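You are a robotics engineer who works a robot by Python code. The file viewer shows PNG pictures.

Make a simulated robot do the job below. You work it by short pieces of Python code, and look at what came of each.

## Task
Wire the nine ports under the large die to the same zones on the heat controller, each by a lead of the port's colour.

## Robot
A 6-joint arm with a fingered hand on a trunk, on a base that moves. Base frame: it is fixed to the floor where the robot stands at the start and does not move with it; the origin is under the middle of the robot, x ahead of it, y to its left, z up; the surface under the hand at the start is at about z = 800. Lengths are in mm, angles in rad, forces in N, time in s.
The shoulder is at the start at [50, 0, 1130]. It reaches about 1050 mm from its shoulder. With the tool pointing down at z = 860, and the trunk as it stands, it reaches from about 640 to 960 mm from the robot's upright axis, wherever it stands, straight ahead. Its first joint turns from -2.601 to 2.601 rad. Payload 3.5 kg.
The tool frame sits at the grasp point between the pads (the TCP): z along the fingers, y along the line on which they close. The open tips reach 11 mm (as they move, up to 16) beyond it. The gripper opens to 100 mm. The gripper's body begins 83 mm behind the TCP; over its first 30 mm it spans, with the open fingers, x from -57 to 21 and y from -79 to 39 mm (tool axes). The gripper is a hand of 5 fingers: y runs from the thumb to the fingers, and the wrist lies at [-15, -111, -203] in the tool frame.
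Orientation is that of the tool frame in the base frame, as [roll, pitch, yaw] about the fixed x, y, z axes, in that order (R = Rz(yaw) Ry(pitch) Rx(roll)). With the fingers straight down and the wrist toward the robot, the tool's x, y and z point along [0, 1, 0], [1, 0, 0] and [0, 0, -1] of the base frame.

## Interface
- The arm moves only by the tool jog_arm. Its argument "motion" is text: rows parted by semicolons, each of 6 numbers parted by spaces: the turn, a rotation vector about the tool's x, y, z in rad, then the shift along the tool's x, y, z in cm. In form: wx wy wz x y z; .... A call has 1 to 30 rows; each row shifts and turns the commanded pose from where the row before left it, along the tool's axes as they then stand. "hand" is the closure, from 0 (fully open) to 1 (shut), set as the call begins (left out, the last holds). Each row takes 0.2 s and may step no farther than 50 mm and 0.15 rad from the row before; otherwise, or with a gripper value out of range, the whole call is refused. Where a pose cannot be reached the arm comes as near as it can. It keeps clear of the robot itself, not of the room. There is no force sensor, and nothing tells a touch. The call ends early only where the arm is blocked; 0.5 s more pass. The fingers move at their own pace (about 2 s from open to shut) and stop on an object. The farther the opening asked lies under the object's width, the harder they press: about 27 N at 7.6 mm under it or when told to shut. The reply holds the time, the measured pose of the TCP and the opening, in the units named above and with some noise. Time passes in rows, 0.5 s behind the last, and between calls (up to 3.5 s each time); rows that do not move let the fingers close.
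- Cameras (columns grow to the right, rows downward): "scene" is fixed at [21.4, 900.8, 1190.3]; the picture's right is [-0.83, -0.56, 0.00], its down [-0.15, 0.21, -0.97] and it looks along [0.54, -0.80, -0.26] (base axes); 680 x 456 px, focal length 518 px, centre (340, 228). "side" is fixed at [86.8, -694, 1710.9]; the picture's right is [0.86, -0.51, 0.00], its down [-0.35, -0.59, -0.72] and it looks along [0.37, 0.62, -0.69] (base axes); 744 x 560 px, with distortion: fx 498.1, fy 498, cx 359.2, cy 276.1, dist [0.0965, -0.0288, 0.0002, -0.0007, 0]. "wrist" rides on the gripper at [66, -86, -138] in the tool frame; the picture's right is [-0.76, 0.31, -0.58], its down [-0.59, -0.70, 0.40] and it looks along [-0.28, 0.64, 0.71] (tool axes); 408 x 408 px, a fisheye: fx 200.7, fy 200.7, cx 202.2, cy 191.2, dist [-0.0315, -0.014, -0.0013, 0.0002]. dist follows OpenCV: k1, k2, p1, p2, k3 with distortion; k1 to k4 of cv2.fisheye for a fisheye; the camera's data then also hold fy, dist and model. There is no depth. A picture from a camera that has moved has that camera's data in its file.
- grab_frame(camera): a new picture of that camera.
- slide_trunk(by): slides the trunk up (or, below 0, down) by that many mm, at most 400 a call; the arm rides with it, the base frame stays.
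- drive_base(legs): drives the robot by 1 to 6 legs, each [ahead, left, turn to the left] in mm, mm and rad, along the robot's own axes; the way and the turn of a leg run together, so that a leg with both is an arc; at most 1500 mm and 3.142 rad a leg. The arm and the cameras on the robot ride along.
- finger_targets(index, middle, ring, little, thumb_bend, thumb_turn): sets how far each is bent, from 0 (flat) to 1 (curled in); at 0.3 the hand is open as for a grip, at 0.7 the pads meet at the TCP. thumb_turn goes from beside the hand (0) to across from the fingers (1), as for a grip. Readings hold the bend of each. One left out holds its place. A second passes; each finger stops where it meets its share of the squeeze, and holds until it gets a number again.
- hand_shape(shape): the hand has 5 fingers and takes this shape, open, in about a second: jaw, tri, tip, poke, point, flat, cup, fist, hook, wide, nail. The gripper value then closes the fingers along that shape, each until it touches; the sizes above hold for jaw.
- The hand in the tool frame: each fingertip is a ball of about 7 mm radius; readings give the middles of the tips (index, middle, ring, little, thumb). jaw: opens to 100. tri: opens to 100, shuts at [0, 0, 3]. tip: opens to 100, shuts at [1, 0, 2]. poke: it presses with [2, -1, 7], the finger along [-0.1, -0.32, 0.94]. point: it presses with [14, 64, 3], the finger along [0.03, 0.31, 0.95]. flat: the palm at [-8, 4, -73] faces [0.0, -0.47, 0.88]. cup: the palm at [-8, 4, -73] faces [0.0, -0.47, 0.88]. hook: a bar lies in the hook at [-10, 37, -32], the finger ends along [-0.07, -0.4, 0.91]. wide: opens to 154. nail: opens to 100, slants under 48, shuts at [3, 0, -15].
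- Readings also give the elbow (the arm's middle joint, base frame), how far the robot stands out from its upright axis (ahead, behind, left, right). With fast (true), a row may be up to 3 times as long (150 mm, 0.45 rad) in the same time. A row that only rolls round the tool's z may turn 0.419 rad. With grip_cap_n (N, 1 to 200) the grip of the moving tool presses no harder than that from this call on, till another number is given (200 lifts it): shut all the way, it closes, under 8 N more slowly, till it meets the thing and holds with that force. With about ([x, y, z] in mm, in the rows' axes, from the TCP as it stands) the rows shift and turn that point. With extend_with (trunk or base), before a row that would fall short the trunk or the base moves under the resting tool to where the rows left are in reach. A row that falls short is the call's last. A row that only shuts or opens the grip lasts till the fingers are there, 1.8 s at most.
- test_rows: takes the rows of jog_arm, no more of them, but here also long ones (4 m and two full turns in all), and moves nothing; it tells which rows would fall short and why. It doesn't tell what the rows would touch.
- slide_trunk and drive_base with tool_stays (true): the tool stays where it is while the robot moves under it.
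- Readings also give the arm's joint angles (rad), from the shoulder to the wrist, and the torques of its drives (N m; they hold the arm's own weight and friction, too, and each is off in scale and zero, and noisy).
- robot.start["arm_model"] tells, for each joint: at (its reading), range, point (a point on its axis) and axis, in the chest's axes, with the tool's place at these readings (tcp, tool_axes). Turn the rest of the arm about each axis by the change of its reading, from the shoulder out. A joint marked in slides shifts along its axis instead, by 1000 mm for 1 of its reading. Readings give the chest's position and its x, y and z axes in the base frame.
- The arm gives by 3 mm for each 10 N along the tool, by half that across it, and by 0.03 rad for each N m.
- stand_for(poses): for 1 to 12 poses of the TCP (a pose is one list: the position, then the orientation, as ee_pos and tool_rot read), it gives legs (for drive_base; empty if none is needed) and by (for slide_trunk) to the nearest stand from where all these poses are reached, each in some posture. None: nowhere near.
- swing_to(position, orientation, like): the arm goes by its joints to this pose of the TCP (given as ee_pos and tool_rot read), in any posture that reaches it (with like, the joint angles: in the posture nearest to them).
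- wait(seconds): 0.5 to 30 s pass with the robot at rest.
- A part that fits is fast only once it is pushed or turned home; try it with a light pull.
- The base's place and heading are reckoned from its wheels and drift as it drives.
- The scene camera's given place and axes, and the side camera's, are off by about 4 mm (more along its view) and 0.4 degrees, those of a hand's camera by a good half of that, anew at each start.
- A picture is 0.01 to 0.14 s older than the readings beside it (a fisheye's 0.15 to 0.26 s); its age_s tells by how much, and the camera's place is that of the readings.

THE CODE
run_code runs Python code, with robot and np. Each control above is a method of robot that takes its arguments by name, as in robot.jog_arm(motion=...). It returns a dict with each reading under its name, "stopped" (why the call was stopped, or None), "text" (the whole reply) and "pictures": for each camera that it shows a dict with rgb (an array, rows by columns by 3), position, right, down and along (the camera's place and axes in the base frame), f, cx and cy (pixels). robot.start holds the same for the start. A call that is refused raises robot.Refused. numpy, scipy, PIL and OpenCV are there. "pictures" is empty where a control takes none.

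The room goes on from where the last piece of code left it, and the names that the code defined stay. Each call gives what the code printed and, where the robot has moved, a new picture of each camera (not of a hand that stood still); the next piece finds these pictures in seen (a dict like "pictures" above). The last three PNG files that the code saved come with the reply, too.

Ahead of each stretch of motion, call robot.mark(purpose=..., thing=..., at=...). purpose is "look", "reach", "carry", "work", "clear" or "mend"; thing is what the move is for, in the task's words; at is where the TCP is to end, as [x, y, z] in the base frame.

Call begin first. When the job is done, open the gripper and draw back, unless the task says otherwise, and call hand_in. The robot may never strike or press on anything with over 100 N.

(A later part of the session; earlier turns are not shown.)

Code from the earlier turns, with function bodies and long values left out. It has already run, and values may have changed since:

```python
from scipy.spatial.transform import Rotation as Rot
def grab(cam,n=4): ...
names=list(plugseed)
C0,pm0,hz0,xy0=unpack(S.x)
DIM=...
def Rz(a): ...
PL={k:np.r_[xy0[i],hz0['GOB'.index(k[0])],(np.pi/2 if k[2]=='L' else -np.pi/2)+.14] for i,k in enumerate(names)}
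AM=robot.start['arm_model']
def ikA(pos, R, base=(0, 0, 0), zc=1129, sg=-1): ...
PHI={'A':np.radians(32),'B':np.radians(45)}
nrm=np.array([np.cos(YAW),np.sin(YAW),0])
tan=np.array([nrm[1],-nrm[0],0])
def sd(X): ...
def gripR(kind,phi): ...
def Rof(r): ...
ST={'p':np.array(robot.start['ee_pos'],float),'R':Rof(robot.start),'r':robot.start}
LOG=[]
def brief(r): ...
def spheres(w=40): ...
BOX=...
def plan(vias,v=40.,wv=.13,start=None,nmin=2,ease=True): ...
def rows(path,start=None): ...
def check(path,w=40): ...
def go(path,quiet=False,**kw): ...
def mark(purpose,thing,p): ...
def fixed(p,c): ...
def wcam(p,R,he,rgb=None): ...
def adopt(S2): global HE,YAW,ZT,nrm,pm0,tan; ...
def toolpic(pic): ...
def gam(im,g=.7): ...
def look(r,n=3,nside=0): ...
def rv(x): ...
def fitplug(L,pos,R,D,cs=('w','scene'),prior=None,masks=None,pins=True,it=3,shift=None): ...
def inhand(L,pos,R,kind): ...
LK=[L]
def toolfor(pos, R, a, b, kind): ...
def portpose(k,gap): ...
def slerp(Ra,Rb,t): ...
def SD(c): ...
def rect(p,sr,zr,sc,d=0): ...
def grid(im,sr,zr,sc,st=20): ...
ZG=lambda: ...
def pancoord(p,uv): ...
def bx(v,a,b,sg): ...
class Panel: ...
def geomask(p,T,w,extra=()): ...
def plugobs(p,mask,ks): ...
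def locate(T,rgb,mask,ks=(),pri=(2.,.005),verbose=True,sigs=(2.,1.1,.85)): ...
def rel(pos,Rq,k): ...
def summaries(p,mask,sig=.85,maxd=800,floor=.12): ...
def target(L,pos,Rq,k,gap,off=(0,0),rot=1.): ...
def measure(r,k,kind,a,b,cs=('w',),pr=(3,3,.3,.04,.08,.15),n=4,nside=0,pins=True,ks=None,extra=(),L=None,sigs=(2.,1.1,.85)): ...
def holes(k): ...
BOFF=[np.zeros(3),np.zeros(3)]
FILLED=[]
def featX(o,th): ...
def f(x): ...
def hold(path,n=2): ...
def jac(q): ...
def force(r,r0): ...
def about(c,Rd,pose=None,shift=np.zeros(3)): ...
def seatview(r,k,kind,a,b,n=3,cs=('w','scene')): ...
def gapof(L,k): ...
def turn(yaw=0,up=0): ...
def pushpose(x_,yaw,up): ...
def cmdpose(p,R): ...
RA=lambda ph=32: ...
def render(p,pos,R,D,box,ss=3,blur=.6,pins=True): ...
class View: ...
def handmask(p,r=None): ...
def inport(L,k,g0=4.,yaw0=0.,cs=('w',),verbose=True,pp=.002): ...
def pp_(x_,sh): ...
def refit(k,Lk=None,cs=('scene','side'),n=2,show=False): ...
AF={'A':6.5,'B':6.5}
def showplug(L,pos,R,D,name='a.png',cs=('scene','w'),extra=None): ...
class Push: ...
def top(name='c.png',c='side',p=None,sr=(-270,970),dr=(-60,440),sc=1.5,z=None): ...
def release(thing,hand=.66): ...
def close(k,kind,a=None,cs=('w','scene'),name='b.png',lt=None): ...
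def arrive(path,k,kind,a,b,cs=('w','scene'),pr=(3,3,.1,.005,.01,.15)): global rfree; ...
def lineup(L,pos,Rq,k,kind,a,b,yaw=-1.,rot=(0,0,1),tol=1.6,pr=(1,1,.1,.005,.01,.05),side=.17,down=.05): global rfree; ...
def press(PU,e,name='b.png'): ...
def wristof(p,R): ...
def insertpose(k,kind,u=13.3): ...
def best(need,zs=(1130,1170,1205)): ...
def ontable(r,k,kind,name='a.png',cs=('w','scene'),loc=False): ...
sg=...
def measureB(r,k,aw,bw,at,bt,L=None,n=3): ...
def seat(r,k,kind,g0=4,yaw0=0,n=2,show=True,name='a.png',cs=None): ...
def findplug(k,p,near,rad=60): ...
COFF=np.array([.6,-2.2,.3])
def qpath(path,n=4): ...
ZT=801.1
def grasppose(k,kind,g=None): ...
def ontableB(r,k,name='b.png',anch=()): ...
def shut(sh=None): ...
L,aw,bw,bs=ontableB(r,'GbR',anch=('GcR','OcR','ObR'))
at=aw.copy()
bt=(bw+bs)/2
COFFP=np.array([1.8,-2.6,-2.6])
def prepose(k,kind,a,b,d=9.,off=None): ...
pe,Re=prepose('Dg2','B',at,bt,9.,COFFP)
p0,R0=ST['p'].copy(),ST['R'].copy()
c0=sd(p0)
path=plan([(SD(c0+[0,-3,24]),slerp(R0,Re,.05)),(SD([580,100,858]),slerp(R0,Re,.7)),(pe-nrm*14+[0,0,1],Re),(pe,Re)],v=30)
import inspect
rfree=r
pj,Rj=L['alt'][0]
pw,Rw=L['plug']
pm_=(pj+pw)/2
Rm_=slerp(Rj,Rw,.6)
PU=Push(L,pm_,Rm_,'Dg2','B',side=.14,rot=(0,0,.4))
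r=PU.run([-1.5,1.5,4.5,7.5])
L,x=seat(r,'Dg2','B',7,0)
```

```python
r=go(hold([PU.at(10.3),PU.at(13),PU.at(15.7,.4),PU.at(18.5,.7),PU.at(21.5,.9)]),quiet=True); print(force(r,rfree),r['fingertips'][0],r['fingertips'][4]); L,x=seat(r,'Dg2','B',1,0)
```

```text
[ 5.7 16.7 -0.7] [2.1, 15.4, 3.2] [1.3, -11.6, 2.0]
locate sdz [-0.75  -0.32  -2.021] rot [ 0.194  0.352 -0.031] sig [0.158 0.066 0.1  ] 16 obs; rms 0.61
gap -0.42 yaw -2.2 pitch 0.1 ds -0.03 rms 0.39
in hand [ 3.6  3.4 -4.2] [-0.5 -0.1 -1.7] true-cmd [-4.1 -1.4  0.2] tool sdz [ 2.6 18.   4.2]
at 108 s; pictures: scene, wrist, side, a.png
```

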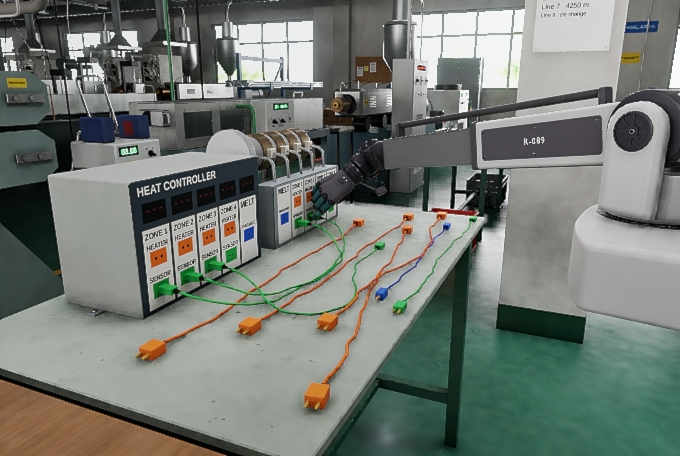

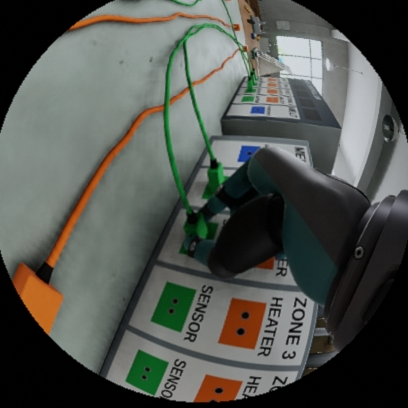

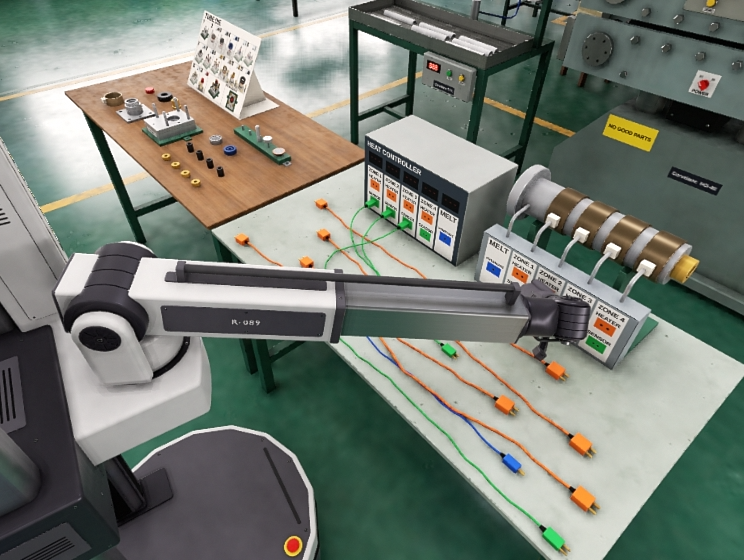

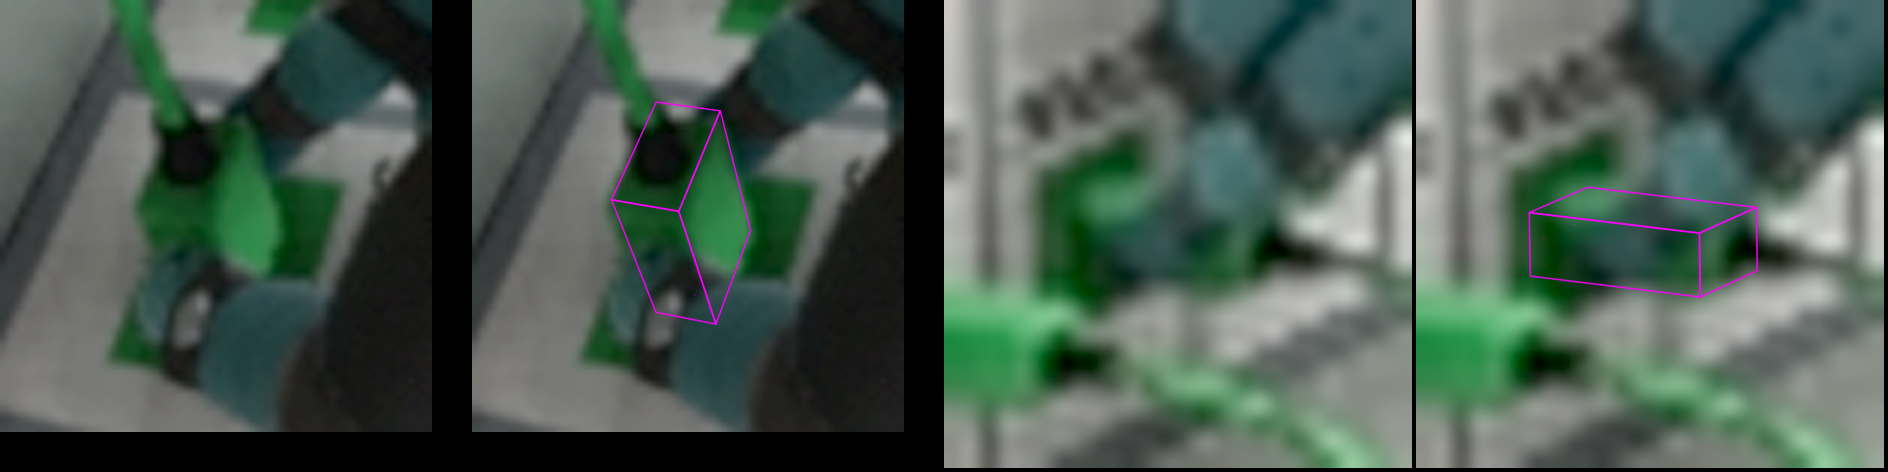

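```python
r=PU.run([17.5,13.5,10],ds=.5); L,x=seat(r,'Dg2','B',0,0); PU.adj=PU.adj+tan*.5
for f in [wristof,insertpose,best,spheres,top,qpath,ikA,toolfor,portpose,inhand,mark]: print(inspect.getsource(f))
print(BOX)
```

```text
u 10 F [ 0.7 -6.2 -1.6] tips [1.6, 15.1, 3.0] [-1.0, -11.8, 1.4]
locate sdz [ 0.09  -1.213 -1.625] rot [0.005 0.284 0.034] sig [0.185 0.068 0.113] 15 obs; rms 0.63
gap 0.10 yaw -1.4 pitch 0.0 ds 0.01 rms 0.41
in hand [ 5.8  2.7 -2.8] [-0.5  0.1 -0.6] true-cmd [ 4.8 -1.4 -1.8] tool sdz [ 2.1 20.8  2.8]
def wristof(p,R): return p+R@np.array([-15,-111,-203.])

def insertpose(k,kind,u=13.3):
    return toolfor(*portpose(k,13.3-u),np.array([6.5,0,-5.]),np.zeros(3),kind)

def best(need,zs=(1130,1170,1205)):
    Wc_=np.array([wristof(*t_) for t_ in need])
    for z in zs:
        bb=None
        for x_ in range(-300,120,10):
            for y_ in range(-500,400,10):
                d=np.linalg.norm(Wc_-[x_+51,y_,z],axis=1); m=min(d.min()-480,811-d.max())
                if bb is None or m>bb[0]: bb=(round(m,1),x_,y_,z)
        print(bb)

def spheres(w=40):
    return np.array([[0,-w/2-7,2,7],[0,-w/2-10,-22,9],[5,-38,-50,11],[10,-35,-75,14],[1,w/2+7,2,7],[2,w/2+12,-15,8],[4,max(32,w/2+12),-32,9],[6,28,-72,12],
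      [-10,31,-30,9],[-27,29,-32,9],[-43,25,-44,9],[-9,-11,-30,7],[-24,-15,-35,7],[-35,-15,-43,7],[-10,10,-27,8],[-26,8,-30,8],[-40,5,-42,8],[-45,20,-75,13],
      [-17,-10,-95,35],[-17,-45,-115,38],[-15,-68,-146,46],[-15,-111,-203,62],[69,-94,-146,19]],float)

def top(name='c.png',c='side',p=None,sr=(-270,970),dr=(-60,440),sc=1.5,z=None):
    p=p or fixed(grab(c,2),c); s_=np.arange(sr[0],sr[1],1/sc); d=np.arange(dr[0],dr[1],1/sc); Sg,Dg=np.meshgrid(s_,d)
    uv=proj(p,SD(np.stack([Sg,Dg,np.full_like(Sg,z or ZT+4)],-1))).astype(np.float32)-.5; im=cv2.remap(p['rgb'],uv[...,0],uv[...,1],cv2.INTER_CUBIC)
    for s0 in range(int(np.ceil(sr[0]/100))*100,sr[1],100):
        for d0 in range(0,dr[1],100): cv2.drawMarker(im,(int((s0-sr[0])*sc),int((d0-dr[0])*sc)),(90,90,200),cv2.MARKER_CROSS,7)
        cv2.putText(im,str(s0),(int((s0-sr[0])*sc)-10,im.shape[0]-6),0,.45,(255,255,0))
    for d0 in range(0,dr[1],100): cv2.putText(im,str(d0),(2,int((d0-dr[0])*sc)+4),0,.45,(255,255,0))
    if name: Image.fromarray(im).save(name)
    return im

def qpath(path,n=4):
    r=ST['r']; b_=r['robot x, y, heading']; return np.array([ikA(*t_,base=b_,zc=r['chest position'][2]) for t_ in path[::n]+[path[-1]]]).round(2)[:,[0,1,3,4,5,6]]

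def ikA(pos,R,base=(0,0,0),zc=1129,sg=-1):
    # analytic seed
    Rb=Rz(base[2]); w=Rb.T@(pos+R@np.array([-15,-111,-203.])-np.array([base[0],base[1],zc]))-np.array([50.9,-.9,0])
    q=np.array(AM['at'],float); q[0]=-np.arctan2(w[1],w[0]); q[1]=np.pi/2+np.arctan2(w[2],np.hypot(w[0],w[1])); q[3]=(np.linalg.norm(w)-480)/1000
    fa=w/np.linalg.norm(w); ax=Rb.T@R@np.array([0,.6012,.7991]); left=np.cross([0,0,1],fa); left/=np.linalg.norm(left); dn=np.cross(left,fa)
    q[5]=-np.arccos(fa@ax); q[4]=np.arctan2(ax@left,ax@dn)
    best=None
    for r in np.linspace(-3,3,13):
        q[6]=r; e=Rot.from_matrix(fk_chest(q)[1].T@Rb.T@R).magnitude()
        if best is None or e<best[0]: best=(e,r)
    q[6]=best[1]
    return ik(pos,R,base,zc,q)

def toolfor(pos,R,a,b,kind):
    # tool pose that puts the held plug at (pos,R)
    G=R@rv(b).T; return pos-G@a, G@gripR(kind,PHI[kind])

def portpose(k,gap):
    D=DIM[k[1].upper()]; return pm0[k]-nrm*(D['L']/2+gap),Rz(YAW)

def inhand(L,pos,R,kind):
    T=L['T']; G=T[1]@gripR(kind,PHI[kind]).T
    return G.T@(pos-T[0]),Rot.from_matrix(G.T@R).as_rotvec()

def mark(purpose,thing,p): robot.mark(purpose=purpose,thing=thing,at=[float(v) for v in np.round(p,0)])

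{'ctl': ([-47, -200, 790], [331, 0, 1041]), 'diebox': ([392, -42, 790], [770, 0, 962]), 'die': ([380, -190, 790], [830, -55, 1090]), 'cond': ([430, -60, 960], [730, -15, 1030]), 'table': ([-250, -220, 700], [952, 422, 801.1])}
at 109 s; pictures: scene, wrist, side, a.png
```

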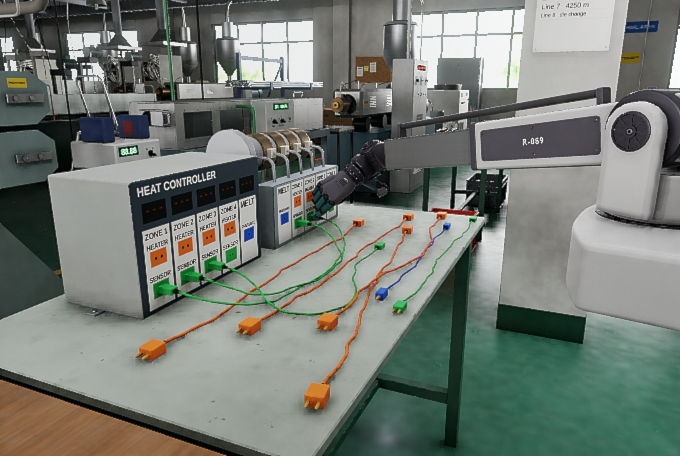

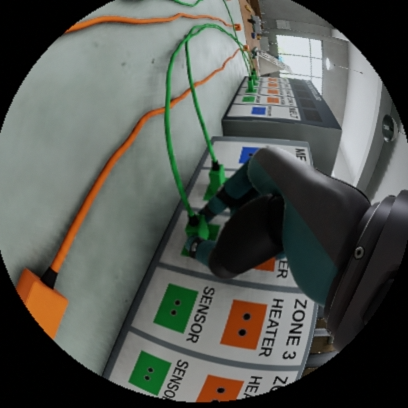

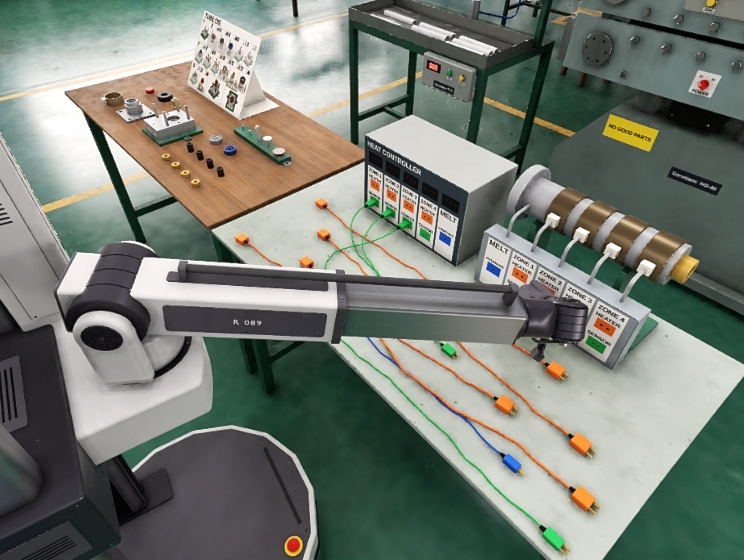

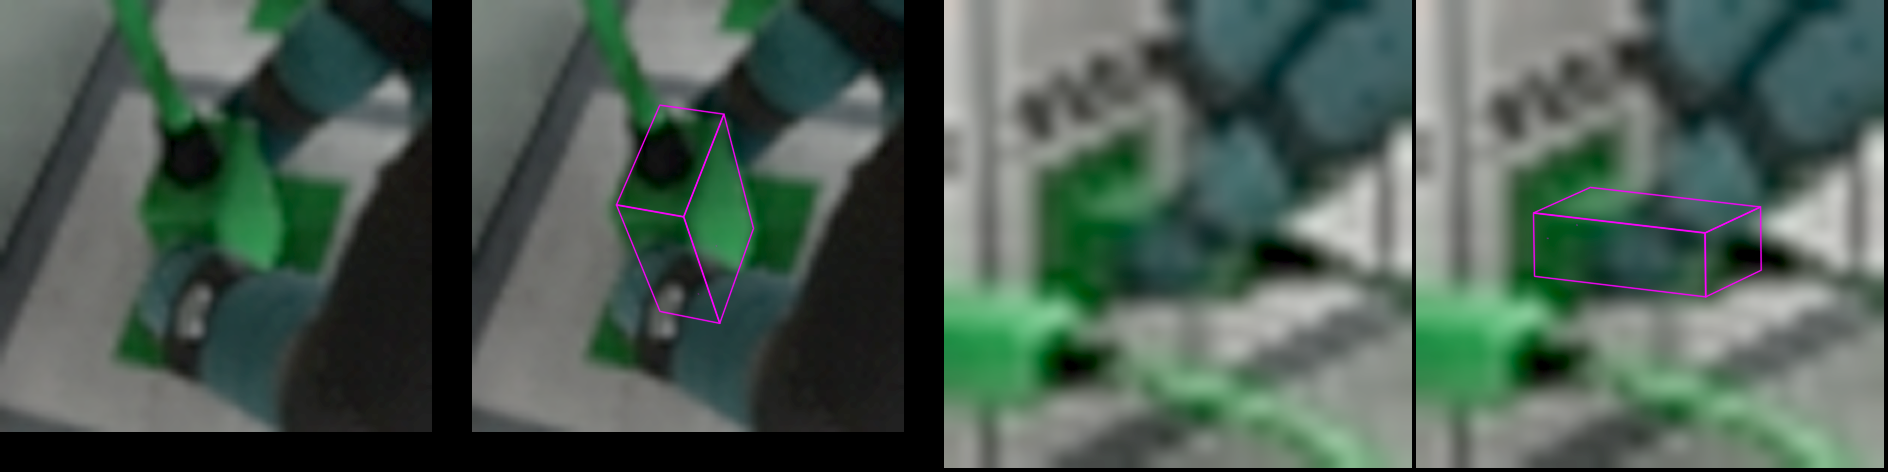

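```python
Lk={c:fixed(grab(c,3),c) for c in ('scene','side')}
for k in ['OaR','ObR','OcR','OdR','BaR','GdR']: refit(k,Lk)
refit('GcR',Lk,cs=('scene',))
need={k:grasppose(k,'B') for k in ['GcR','BaR','OaR','OcR','GdR','ObR','OdR']}
for k in ['Dg3','Db0','Do1','Do2','Dg4','Do3','Do4']: need[k]=insertpose(k,'B',23)
W={k:wristof(*v) for k,v in need.items()}
for k,v in W.items(): print(k,v.round())
best(list(need.values()),zs=(1050,1090,1130,1170,1205))
for b_,z in [((0,0),1130),((0,-130),1130),((0,-130),1170),((20,-130),1170),((20,-130),1205),((-25,-190),1205),((0,-200),1205),((0,-260),1205)]:
    print(b_,z,{k:int(np.linalg.norm(v-[b_[0]+51,b_[1],z])) for k,v in W.items()})
print(r['text'])
top(p=Lk['side'])
```

```text
OaR moved [-0.4 -0.1] -0.1 now [695.8  99.  808.8] -89.1
ObR moved [-0.4 -0.1] -0.0 now [821.5 211.6 808.8] -91.0
OcR moved [-0.3 -0.2] -0.1 now [678.2 251.4 808.8] -83.6
OdR moved [-0.3 -0. ] -0.2 now [878.6 300.3 808.8] -89.1
BaR moved [-0.3 -0. ] 0.1 now [762.4 342.4 807.4] -89.4
GdR moved [-0.3 -0. ] 0.1 now [882.4 395.3 806.1] -90.0
GcR moved [-0.5  1.4] 2.7 now [508.4 231.  806.1] -87.6
GcR [490. -73. 972.]
BaR [ 429. -339.  973.]
OaR [ 656. -231.  973.]
OcR [ 493. -254.  973.]
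GdR [ 399. -465.  972.]
ObR [ 571. -370.  973.]
OdR [ 490. -446.  973.]
Dg3 [ 765. -410. 1007.]
Db0 [ 727. -203. 1035.]
Do1 [ 740. -272. 1065.]
Do2 [ 752. -341. 1065.]
Dg4 [ 777. -478. 1007.]
Do3 [ 765. -410. 1065.]
Do4 [ 777. -478. 1065.]
(np.float64(-15.5), -80, -300, 1050)
(np.float64(-13.4), -70, -280, 1090)
(np.float64(-10.3), -70, -320, 1130)
(np.float64(-6.3), -50, -280, 1170)
(np.float64(-0.4), -40, -300, 1205)
(0, 0) 1130 {'GcR': 472, 'BaR': 531, 'OaR': 666, 'OcR': 533, 'GdR': 601, 'ObR': 657, 'OdR': 645, 'Dg3': 831, 'Db0': 712, 'Do1': 743, 'Do2': 782, 'Dg4': 878, 'Do3': 825, 'Do4': 871}
(0, -130) 1130 {'GcR': 470, 'BaR': 459, 'OaR': 633, 'OcR': 485, 'GdR': 508, 'ObR': 594, 'OdR': 563, 'Dg3': 776, 'Db0': 686, 'Do1': 706, 'Do2': 735, 'Dg4': 814, 'Do3': 769, 'Do4': 807}
(0, -130) 1170 {'GcR': 485, 'BaR': 474, 'OaR': 644, 'OcR': 499, 'GdR': 521, 'ObR': 605, 'OdR': 575, 'Dg3': 783, 'Db0': 693, 'Do1': 711, 'Do2': 739, 'Dg4': 821, 'Do3': 773, 'Do4': 811}
(20, -130) 1170 {'GcR': 467, 'BaR': 458, 'OaR': 625, 'OcR': 482, 'GdR': 508, 'ObR': 588, 'OdR': 560, 'Dg3': 765, 'Db0': 674, 'Do1': 691, 'Do2': 720, 'Dg4': 803, 'Do3': 755, 'Do4': 794}
(20, -130) 1205 {'GcR': 483, 'BaR': 474, 'OaR': 637, 'OcR': 497, 'GdR': 523, 'ObR': 601, 'OdR': 574, 'Dg3': 773, 'Db0': 681, 'Do1': 697, 'Do2': 726, 'Dg4': 811, 'Do3': 760, 'Do4': 799}
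(-25, -190) 1205 {'GcR': 532, 'BaR': 488, 'OaR': 672, 'OcR': 525, 'GdR': 518, 'ObR': 619, 'OdR': 578, 'Dg3': 795, 'Db0': 721, 'Do1': 732, 'Do2': 754, 'Dg4': 828, 'Do3': 783, 'Do4': 816}
(0, -200) 1205 {'GcR': 513, 'BaR': 464, 'OaR': 648, 'OcR': 502, 'GdR': 495, 'ObR': 594, 'OdR': 554, 'Dg3': 769, 'Db0': 697, 'Do1': 706, 'Do2': 728, 'Dg4': 802, 'Do3': 756, 'Do4': 789}
(0, -260) 1205 {'GcR': 531, 'BaR': 450, 'OaR': 648, 'OcR': 499, 'GdR': 466, 'ObR': 580, 'OdR': 530, 'Dg3': 755, 'Db0': 699, 'Do1': 703, 'Do2': 719, 'Dg4': 783, 'Do3': 742, 'Do4': 770}
time_s: 108.8
ee_pos: [845.6, -213.3, 845.6]
tool_rot: [3.131, 0.74, -2.986]
width: 14.1
shape: tip
bend: [0.64, 1.0, 1.0, 1.0, 0.65, 1.0]
fingertips: [[1.6, 15.1, 3.0], [-7.9, -15.6, -49.7], [-22.6, -18.9, -55.4], [-31.1, -16.9, -62.9], [-1.0, -11.8, 1.4]]
joint angles: [0.464, 1.41, 0.0, 0.302, 0.96, -1.396, -2.625]
joint torques: [2.16, 17.35, 0.93, -7.49, 0.14, -1.06, 0.48]
elbow: [647.8, -300.2, 1022.2]
joints allow a turn about the tool's z of: [4.014, -0.524]
trunk travel left (down, up): [-625.0, 85.0]
robot x, y, heading: [0.8, 1.7, -0.001]
stands out: [863.0, 310.0, 310.0, 408.0]
chest position: [0.8, -0.8, 1129.9]
chest axes: [[1.0, 0.0001, 0.0], [-0.0001, 1.0, -0.0001], [0.0, 0.0001, 1.0]]
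at 109 s; pictures: c.png
```

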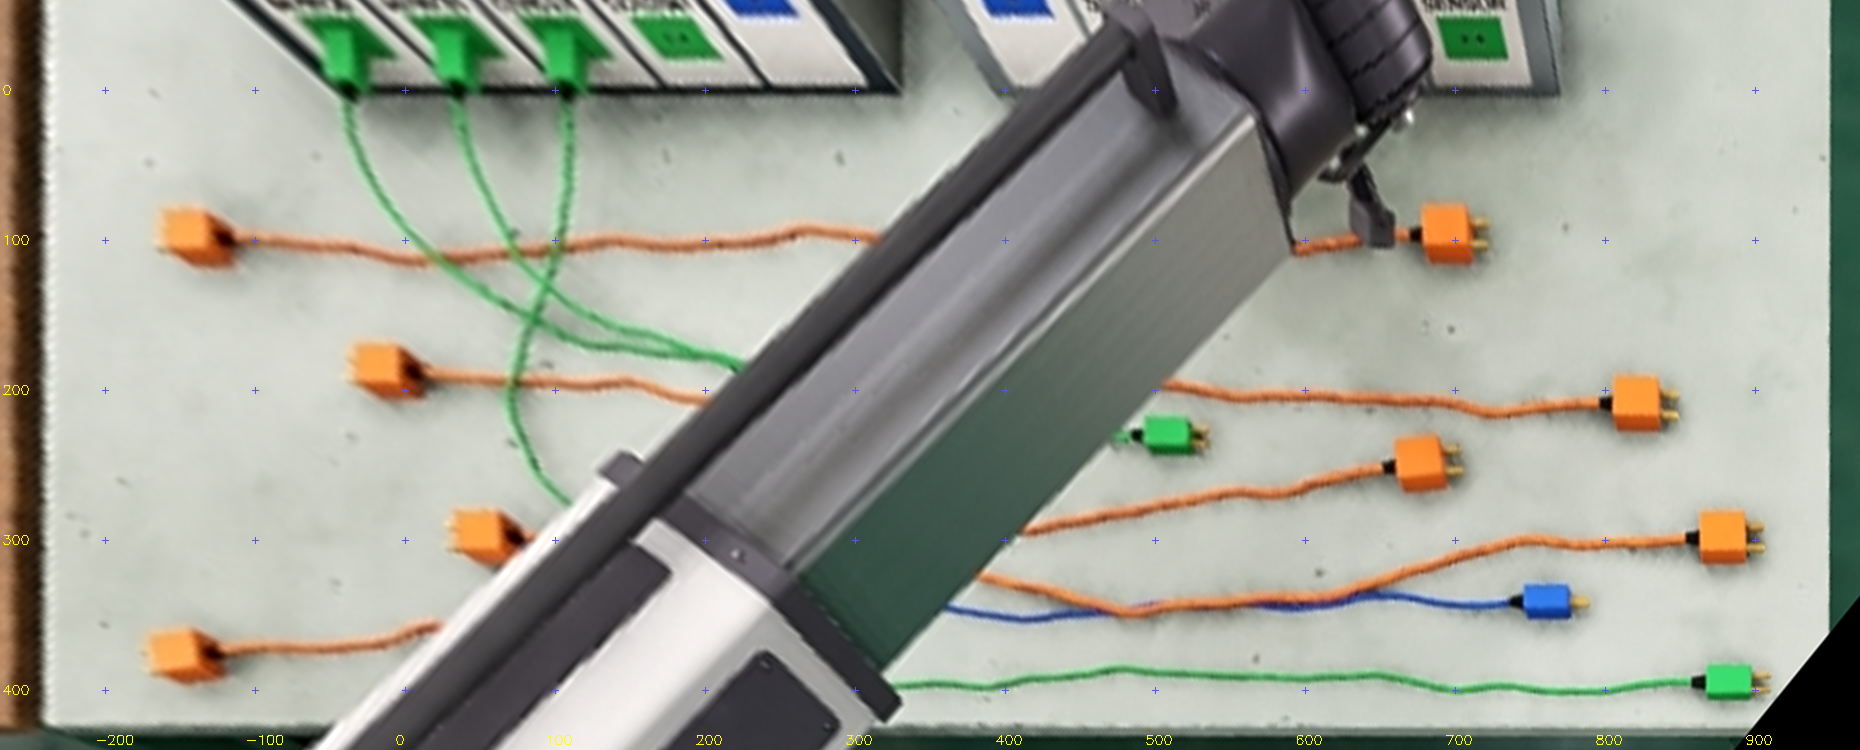

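```python
WO={'t':np.zeros(3),'yaw':0.}
def fixr(r):
    if 'ee_raw' in r: return r
    r['ee_raw']=list(r['ee_pos']); r['rot_raw']=list(r['tool_rot']); Q=Rz(WO['yaw'])
    r['ee_pos']=list(Q@np.array(r['ee_raw'])+WO['t']); r['tool_rot']=list(Rot.from_matrix(Q@Rot.from_euler('xyz',r['rot_raw']).as_matrix()).as_euler('xyz')); return r
def go(path,quiet=False,**kw):
    assert len(path)<=30
    r=fixr(robot.jog_arm(motion=rows(path),**kw)); ST['p'],ST['R']=path[-1]; ST['r']=r; LOG.append((ST['p'],ST['R'],r))
    if not quiet: brief(r)
    if r['stopped'] or 'short' in r['text']: print('!!',r['text'])
    return r
def avgread(n=10):
    rs=[fixr(robot.test_rows(motion='0 0 0 0 0 0')) for i in range(n)]
    P=np.array([x['ee_pos'] for x in rs]); Rm=Rot.from_matrix([Rof(x) for x in rs]).mean().as_matrix()
    return P.mean(0),Rm,P.std(0),rs[-1]
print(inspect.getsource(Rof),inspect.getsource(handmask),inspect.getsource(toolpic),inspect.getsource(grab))
r=release('green lead plug in die zone 2',.66)
c0=sd(ST['p']); path=plan([(SD(c0+[1,24,16]),ST['R'])],v=16); check(path,34)
r=go(path,quiet=True)
pa,Ra,sg,_=avgread(); print(pa-ST['p'],sg,np.degrees(Rot.from_matrix(Ra@ST['R'].T).as_rotvec()))
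D0=(pa-ST['p'],Ra@ST['R'].T)
```

```text
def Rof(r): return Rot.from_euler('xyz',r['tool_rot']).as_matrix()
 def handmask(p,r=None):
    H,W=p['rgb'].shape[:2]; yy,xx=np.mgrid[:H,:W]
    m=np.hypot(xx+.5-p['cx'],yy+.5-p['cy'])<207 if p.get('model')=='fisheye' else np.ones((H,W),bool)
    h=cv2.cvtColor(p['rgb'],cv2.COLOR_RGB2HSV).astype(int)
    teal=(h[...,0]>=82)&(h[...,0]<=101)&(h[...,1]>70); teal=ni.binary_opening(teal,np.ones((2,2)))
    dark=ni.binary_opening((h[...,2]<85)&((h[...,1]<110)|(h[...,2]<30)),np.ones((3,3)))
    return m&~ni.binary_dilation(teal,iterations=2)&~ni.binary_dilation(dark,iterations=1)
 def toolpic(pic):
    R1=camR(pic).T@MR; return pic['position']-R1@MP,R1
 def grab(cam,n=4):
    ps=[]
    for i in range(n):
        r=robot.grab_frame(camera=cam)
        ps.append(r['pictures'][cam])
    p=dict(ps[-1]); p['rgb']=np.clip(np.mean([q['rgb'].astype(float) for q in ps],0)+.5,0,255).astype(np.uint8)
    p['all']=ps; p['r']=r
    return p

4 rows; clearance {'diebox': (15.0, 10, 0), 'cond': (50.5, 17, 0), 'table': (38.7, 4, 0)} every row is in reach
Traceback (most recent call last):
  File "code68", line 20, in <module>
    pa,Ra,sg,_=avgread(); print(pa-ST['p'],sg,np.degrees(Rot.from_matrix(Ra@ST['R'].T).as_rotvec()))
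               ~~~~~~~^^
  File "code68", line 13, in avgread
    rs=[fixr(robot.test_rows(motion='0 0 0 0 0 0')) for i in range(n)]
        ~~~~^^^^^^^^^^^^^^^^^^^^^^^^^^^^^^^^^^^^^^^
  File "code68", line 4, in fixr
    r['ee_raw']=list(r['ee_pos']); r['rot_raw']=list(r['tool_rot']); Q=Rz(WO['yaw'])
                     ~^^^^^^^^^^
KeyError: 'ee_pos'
at 111 s; pictures: scene, wrist, side
```

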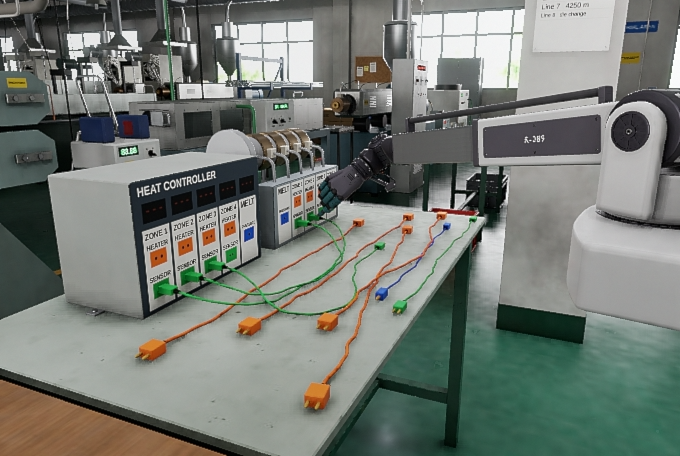

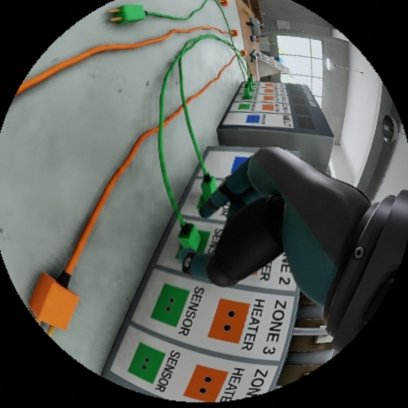

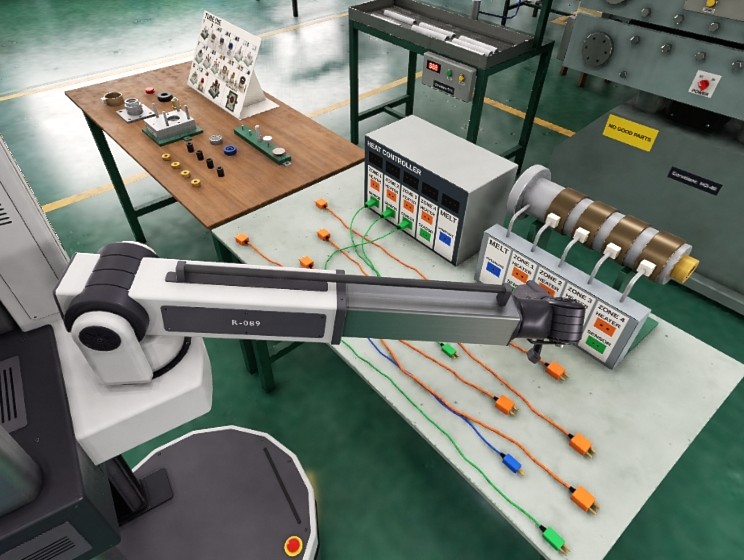

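```python
t=robot.test_rows(motion='0 0 0 0 0 0'); print(t.keys()); 
for i in range(4):
    t=robot.grab_frame(camera='wrist'); print({k:v for k,v in t.items() if k in('ee_pos','tool_rot','joint angles','time_s','robot x, y, heading')},toolpic(t['pictures']['wrist'])[0]-ST['p'])
print(t.keys(), r['ee_pos']-ST['p'])
```

```text
dict_keys(['stopped', 'text', 'every row is in reach', 'fingertips at the last pose, as now bent (base frame)', 'pictures'])
{} [-0.184 -3.015 -1.391]
{} [-0.184 -3.015 -1.391]
{} [-0.184 -3.015 -1.391]
{} [-0.184 -3.015 -1.391]
dict_keys(['stopped', 'text', 'taken', 'pictures']) [ 0.891 -4.327 -2.607]
at 111 s; pictures: scene, wrist, side
```

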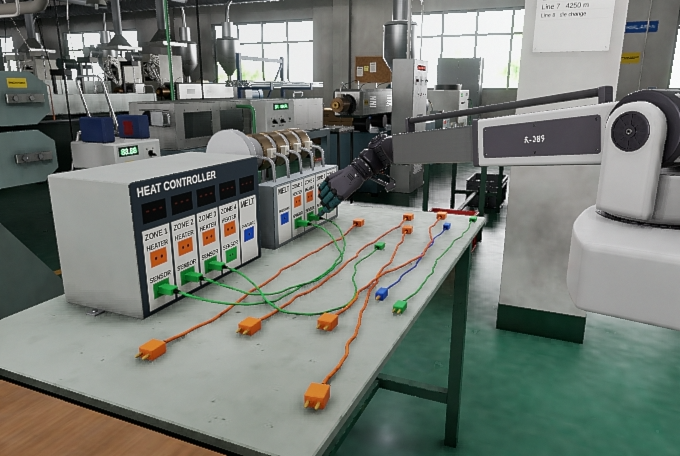

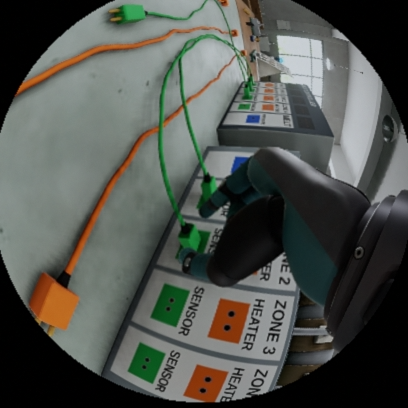

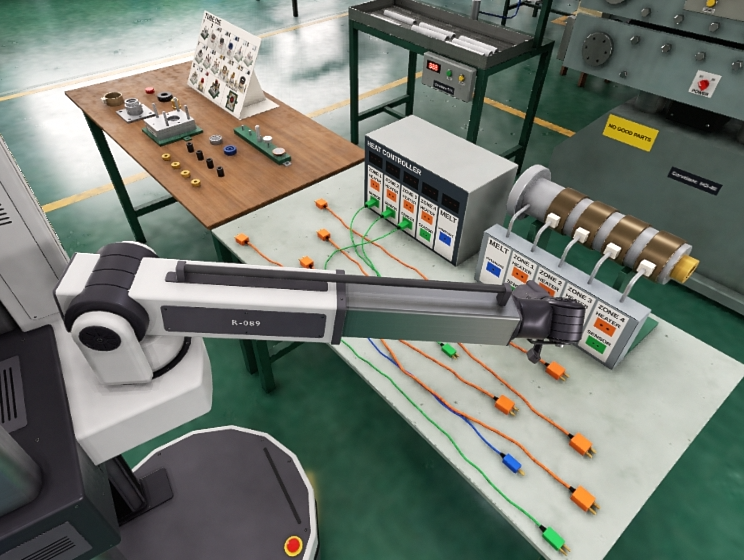

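```python
KEY='fingertips at the last pose, as now bent (base frame)'
def cmdread():
    f=lambda m:np.array(robot.test_rows(motion=m)[KEY],float)
    t0=f('0 0 0 0 0 0'); Rm=np.array([(f('0 0 0 %d %d %d'%tuple(50*e))-f('0 0 0 %d %d %d'%tuple(-50*e))).mean(0)/1000 for e in np.eye(3)]).T
    U,_,Vt=np.linalg.svd(Rm); Rm=U@Vt
    a=f('0 0 3.14159265 0 0 0'); b=f('3.14159265 0 0 0 0 0'); c=f('0 3.14159265 0 0 0 0')
    return ((t0+a+b+c)/4).mean(0),Rm
print(robot.test_rows(motion='0 0 0 0 0 0')['text'])
p_,R_=cmdread(); print(p_-ST['p'],np.degrees(Rot.from_matrix(R_@ST['R'].T).as_rotvec()))
p_,R_=cmdread(); print(p_-ST['p'],np.degrees(Rot.from_matrix(R_@ST['R'].T).as_rotvec()))
```

```text
every row is in reach
fingertips at the last pose, as now bent (base frame): [[821.0, -196.0, 859.0], [810.0, -234.0, 891.0], [816.0, -238.0, 908.0], [817.0, -237.0, 920.0], [829.0, -244.0, 859.0]]
[ 0.891 -2.927 -0.257] [-0.008 -0.029 -0.03 ]
[ 0.891 -2.927 -0.257] [-0.008 -0.029 -0.03 ]
at 111 s; pictures: scene, wrist, side
```

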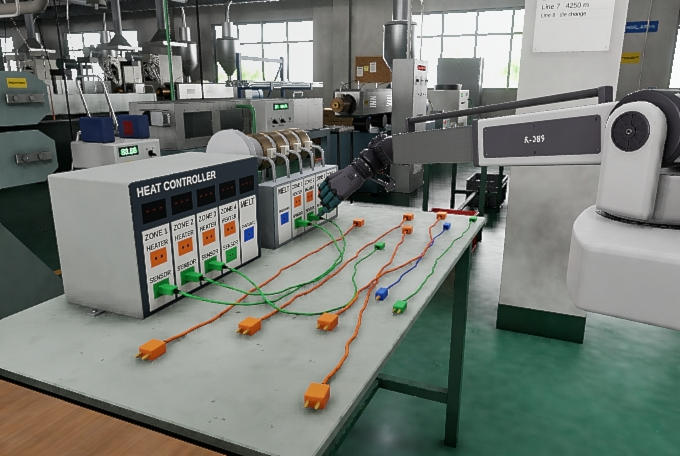

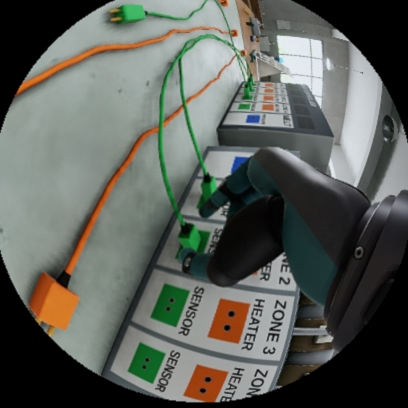

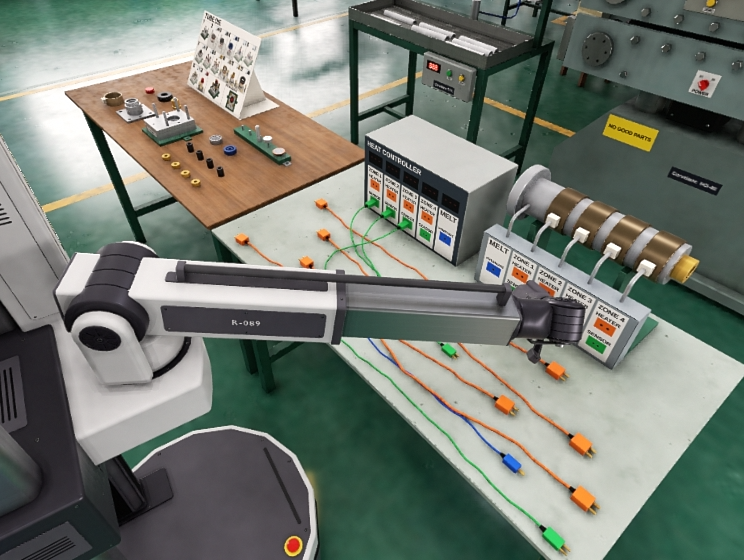

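```python
print(np.array(AM['range']))
for b_ in [(-25,-190,0),(10,-200,0)]:
  print(b_)
  for k,v in need.items():
    q=ikA(*v,base=b_,zc=1210); print(k,np.round(q,2), int(np.linalg.norm(W[k]-[b_[0]+51,b_[1],1210])))
```

```text
[[-2.566  2.566]
 [ 0.663  2.409]
 [ 0.     0.   ]
 [ 0.     0.332]
 [-2.862  2.862]
 [-2.007  2.007]
 [-3.002  3.002]]
(-25, -190, 0)
GcR [-0.25  1.11  0.    0.06 -1.12 -0.66  0.54] 534
BaR [ 0.35  1.07  0.    0.01 -0.83 -0.2  -0.05] 490
OaR [ 0.06  1.21  0.    0.19 -0.88 -0.49  0.13] 674
OcR [ 0.13  1.1   0.    0.05 -0.92 -0.31  0.1 ] 527
GdR [ 0.63  1.1   0.    0.04  0.4  -0.17 -1.43] 520
ObR [ 0.32  1.18  0.    0.14 -0.67 -0.32 -0.19] 621
OdR [ 0.5   1.15  0.    0.1  -0.12 -0.22 -0.85] 580
Dg3 [ 0.29  1.31  0.    0.32  0.98 -1.21 -2.61] 796
Db0 [ 0.02  1.33  0.    0.24  0.97 -1.   -2.44] 722
Do1 [ 0.11  1.37  0.    0.25  0.96 -1.1  -2.46] 733
Do2 [ 0.2   1.38  0.    0.28  0.96 -1.18 -2.51] 755
Dg4 [ 0.37  1.32  0.    0.35  0.97 -1.28 -2.65] 829
Do3 [ 0.29  1.39  0.    0.3   0.96 -1.25 -2.55] 784
Do4 [ 0.37  1.39  0.    0.34  0.96 -1.32 -2.59] 817
(10, -200, 0)
GcR [-0.29  1.08  0.    0.03 -1.15 -0.68  0.61] 507
BaR [ 0.36  1.03  0.   -0.02 -0.97 -0.17  0.09] 459
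OaR [ 0.05  1.19  0.    0.16 -0.92 -0.49  0.17] 641
OcR [ 0.12  1.07  0.    0.02 -1.02 -0.3   0.21] 495
GdR [ 0.66  1.06  0.    0.01  0.61 -0.16 -1.66] 490
ObR [ 0.32  1.16  0.    0.11 -0.71 -0.3  -0.14] 587
OdR [ 0.52  1.12  0.    0.07 -0.06 -0.19 -0.91] 548
Dg3 [ 0.29  1.3   0.    0.28  0.98 -1.2  -2.62] 761
Db0 [ 0.    1.31  0.    0.21  0.97 -0.98 -2.44] 688
Do1 [ 0.1   1.36  0.    0.22  0.96 -1.09 -2.46] 697
Do2 [ 0.2   1.37  0.    0.24  0.96 -1.17 -2.51] 720
Dg4 [ 0.37  1.31  0.    0.31  0.97 -1.28 -2.66] 794
Do3 [ 0.29  1.38  0.    0.27  0.96 -1.25 -2.56] 748
Do4 [ 0.37  1.38  0.    0.3   0.96 -1.32 -2.6 ] 781
at 111 s; pictures: none, as the robot has not moved
```

```python
mark('reach','green lead plug for die zone 3',grasppose('GcR','B')[0])
r=robot.slide_trunk(by=78); print(r['text'].split('\nwidth')[0],r['chest position'],r['stopped'])
r=robot.drive_base(legs=[[-25,-190,0]],tool_stays=True); print(r['text'])
p_,R_=cmdread(); print(p_-ST['p'],np.degrees(Rot.from_matrix(R_@ST['R'].T).as_rotvec()))
```

```text
time_s: 112.5
ee_pos: [824.5, -220.6, 938.6]
tool_rot: [3.135, 0.732, -2.985] [0.8, -0.5, 1206.5] None
time_s: 117.0
ee_pos: [822.7, -220.3, 938.5]
tool_rot: [3.138, 0.732, -2.983]
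width: 35.6
shape: tip
bend: [0.55, 0.91, 0.94, 0.96, 0.56, 1.0]
fingertips: [[0.3, 24.3, 3.2], [-8.2, -11.1, -31.4], [-23.5, -16.7, -41.5], [-33.3, -16.5, -48.7], [0.3, -25.3, 4.1]]
joint angles: [0.229, 1.422, 0.0, 0.241, 0.948, -1.215, -2.471]
joint torques: [-0.24, 18.62, 1.0, -3.38, 1.08, -0.22, 0.32]
elbow: [618.8, -330.0, 1114.8]
trunk travel left (down, up): [-702.0, 8.0]
robot x, y, heading: [-24.7, -191.8, 0.007]
stands out: [868.0, 321.0, 310.0, 310.0]
chest position: [-25.9, -190.3, 1206.6]
chest axes: [[1.0, 0.0013, 0.0003], [-0.0013, 1.0, -0.0005], [-0.0003, 0.0005, 1.0]]
[ 0.991 -3.927 77.943] [-0.153 -0.01  -0.04 ]
at 117 s; pictures: scene, wrist, side
```

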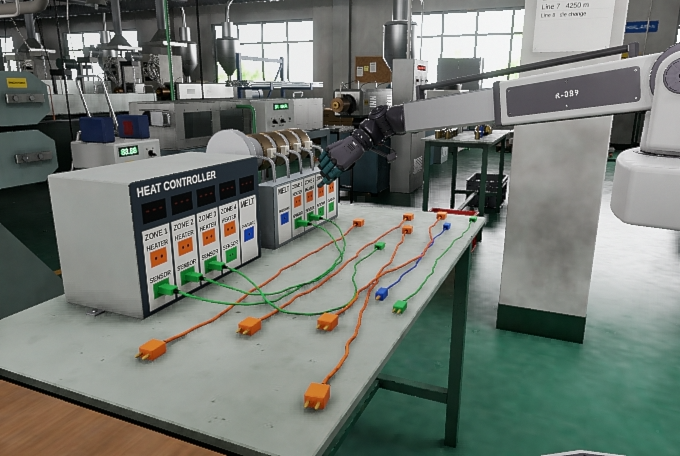

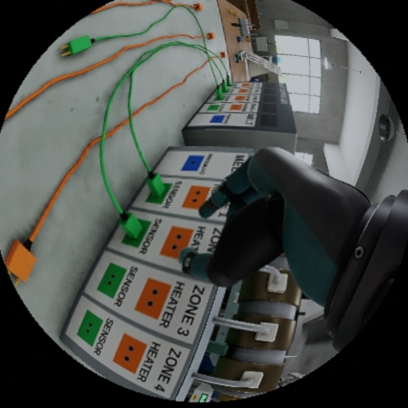

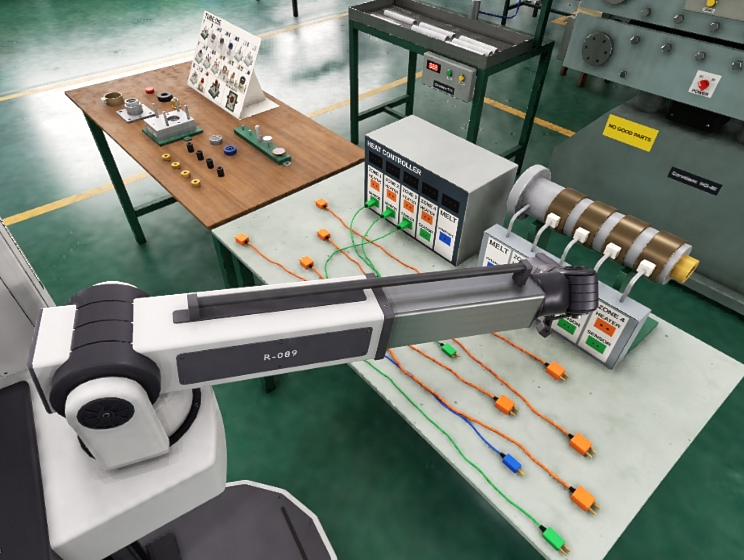

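```python
def reloc(r,pri=(6.,.012),w=36):
    """after a base move: world-from-odometry from the panel in the wrist picture"""
    po,Ro=cmdread(); Q=Rz(WO['yaw']); Te=(Q@po+WO['t']+[.4,.2,-1.],Q@Ro); Wp=grab('wrist',4)
    ex=[(pm0[j]-nrm*d_,rr_) for j in FILLED for d_,rr_ in((8,19),(24,19),(45,10))]
    T=Te
    for i in range(2):
        mk=geomask(wcam(*T,HE,Wp['rgb']),T,w,ex); T,ob=locate(T,Wp['rgb'],mk,(),pri=pri,sigs=(3.,2.,1.1,.85))
    print('world - cmd',(T[0]-Te[0]).round(2),np.degrees(Rot.from_matrix(T[1]@Te[1].T).as_rotvec()).round(2)); return po,Ro,Te,T
po,Ro,Te,T=reloc(r)
```

```text
locate sdz [ 0.856 -1.064 -1.395] rot [ 0.127  0.002 -0.015] sig [0.194 0.078 0.133] 25 obs; rms 0.67
locate sdz [-0.006 -0.053  0.062] rot [-0.015  0.08  -0.001] sig [0.195 0.078 0.133] 25 obs; rms 0.69
world - cmd [ 1.25 -0.64 -1.33] [ 0.11  0.08 -0.02]
at 117 s; pictures: scene, wrist, side
```

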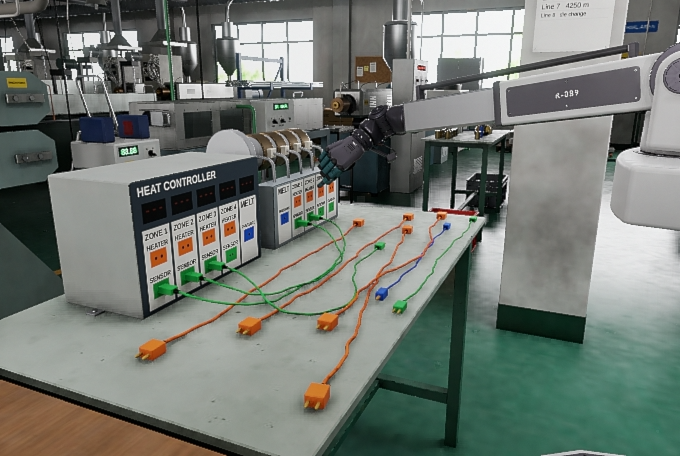

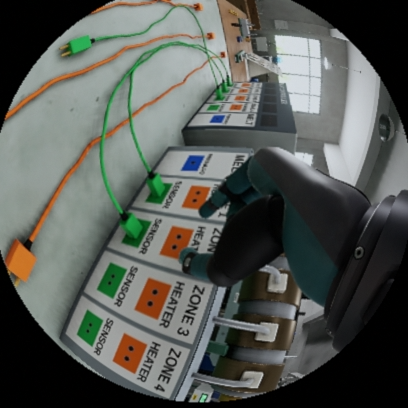

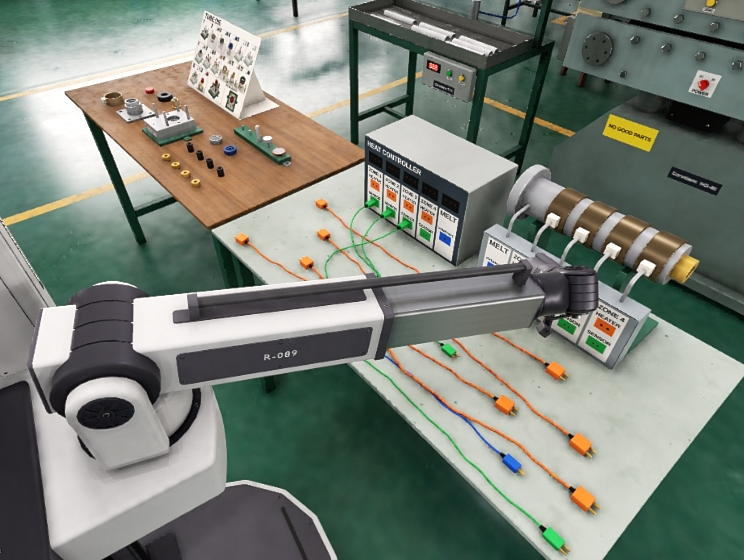

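```python
WO['t']=np.array([.9,-.6,0]); ST['p'],ST['R']=po+WO['t'],Ro; ST['r']=fixr(r)
COFF=np.array([0.,.4,.3]); COFFP=np.array([.7,.2,-2.])
k='GcR'; refit(k,n=3,show='a.png')
gp,gR=cmdpose(*grasppose(k,'B')); c0=sd(ST['p']); c1=sd(gp)
vias=[(SD([(c0[0]+c1[0])/2,c0[1]*.45+c1[1]*.55,895]),slerp(ST['R'],gR,.55)),(gp+[0,0,25],gR),(gp,gR)]
path=plan(vias); ok=check(path,36); print(qpath(path,3))
if ok:
    mark('reach','green lead plug for die zone 3',gp); r=go(hold(path),quiet=True); print(r['joint angles'],r['chest position']); L,aw,bw,bs=ontableB(r,k)
```

```text
GcR moved [ 0.1 -1.5] -3.0 now [509.9 231.2 806.1] -90.6
15 rows; clearance {'diebox': (43.0, 4, 0), 'cond': (53.9, 10, 0), 'table': (0.5, 4, 14)} every row is in reach
[[ 0.23  1.42  0.22  0.94 -1.15 -2.43]
 [ 0.16  1.37  0.13  0.86 -0.78 -2.16]
 [ 0.05  1.3   0.07  0.5  -0.43 -1.59]
 [-0.1   1.25  0.04 -0.6  -0.39 -0.25]
 [-0.24  1.18  0.04 -1.04 -0.72  0.46]
 [-0.25  1.12  0.06 -1.11 -0.72  0.57]]
[-0.253, 1.121, 0.0, 0.061, -1.105, -0.719, 0.56] [-26.6, -189.6, 1206.2]
locate sdz [-0.318  0.613 -1.221] rot [-0.272  0.176  0.127] sig [0.397 0.517 0.619] 15 obs; rms 0.98
side [ 8.1  0.9 -4.2] [ 0.2  0.2 -0.8] moved [0.6 0.3] | wrist [ 8.1  1.1 -3.4] [ 0.2  0.3 -3.7] true-cmd [-0.9  0.7 -0.6]
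at 121 s; pictures: scene, wrist, side, a.png, b.png
```

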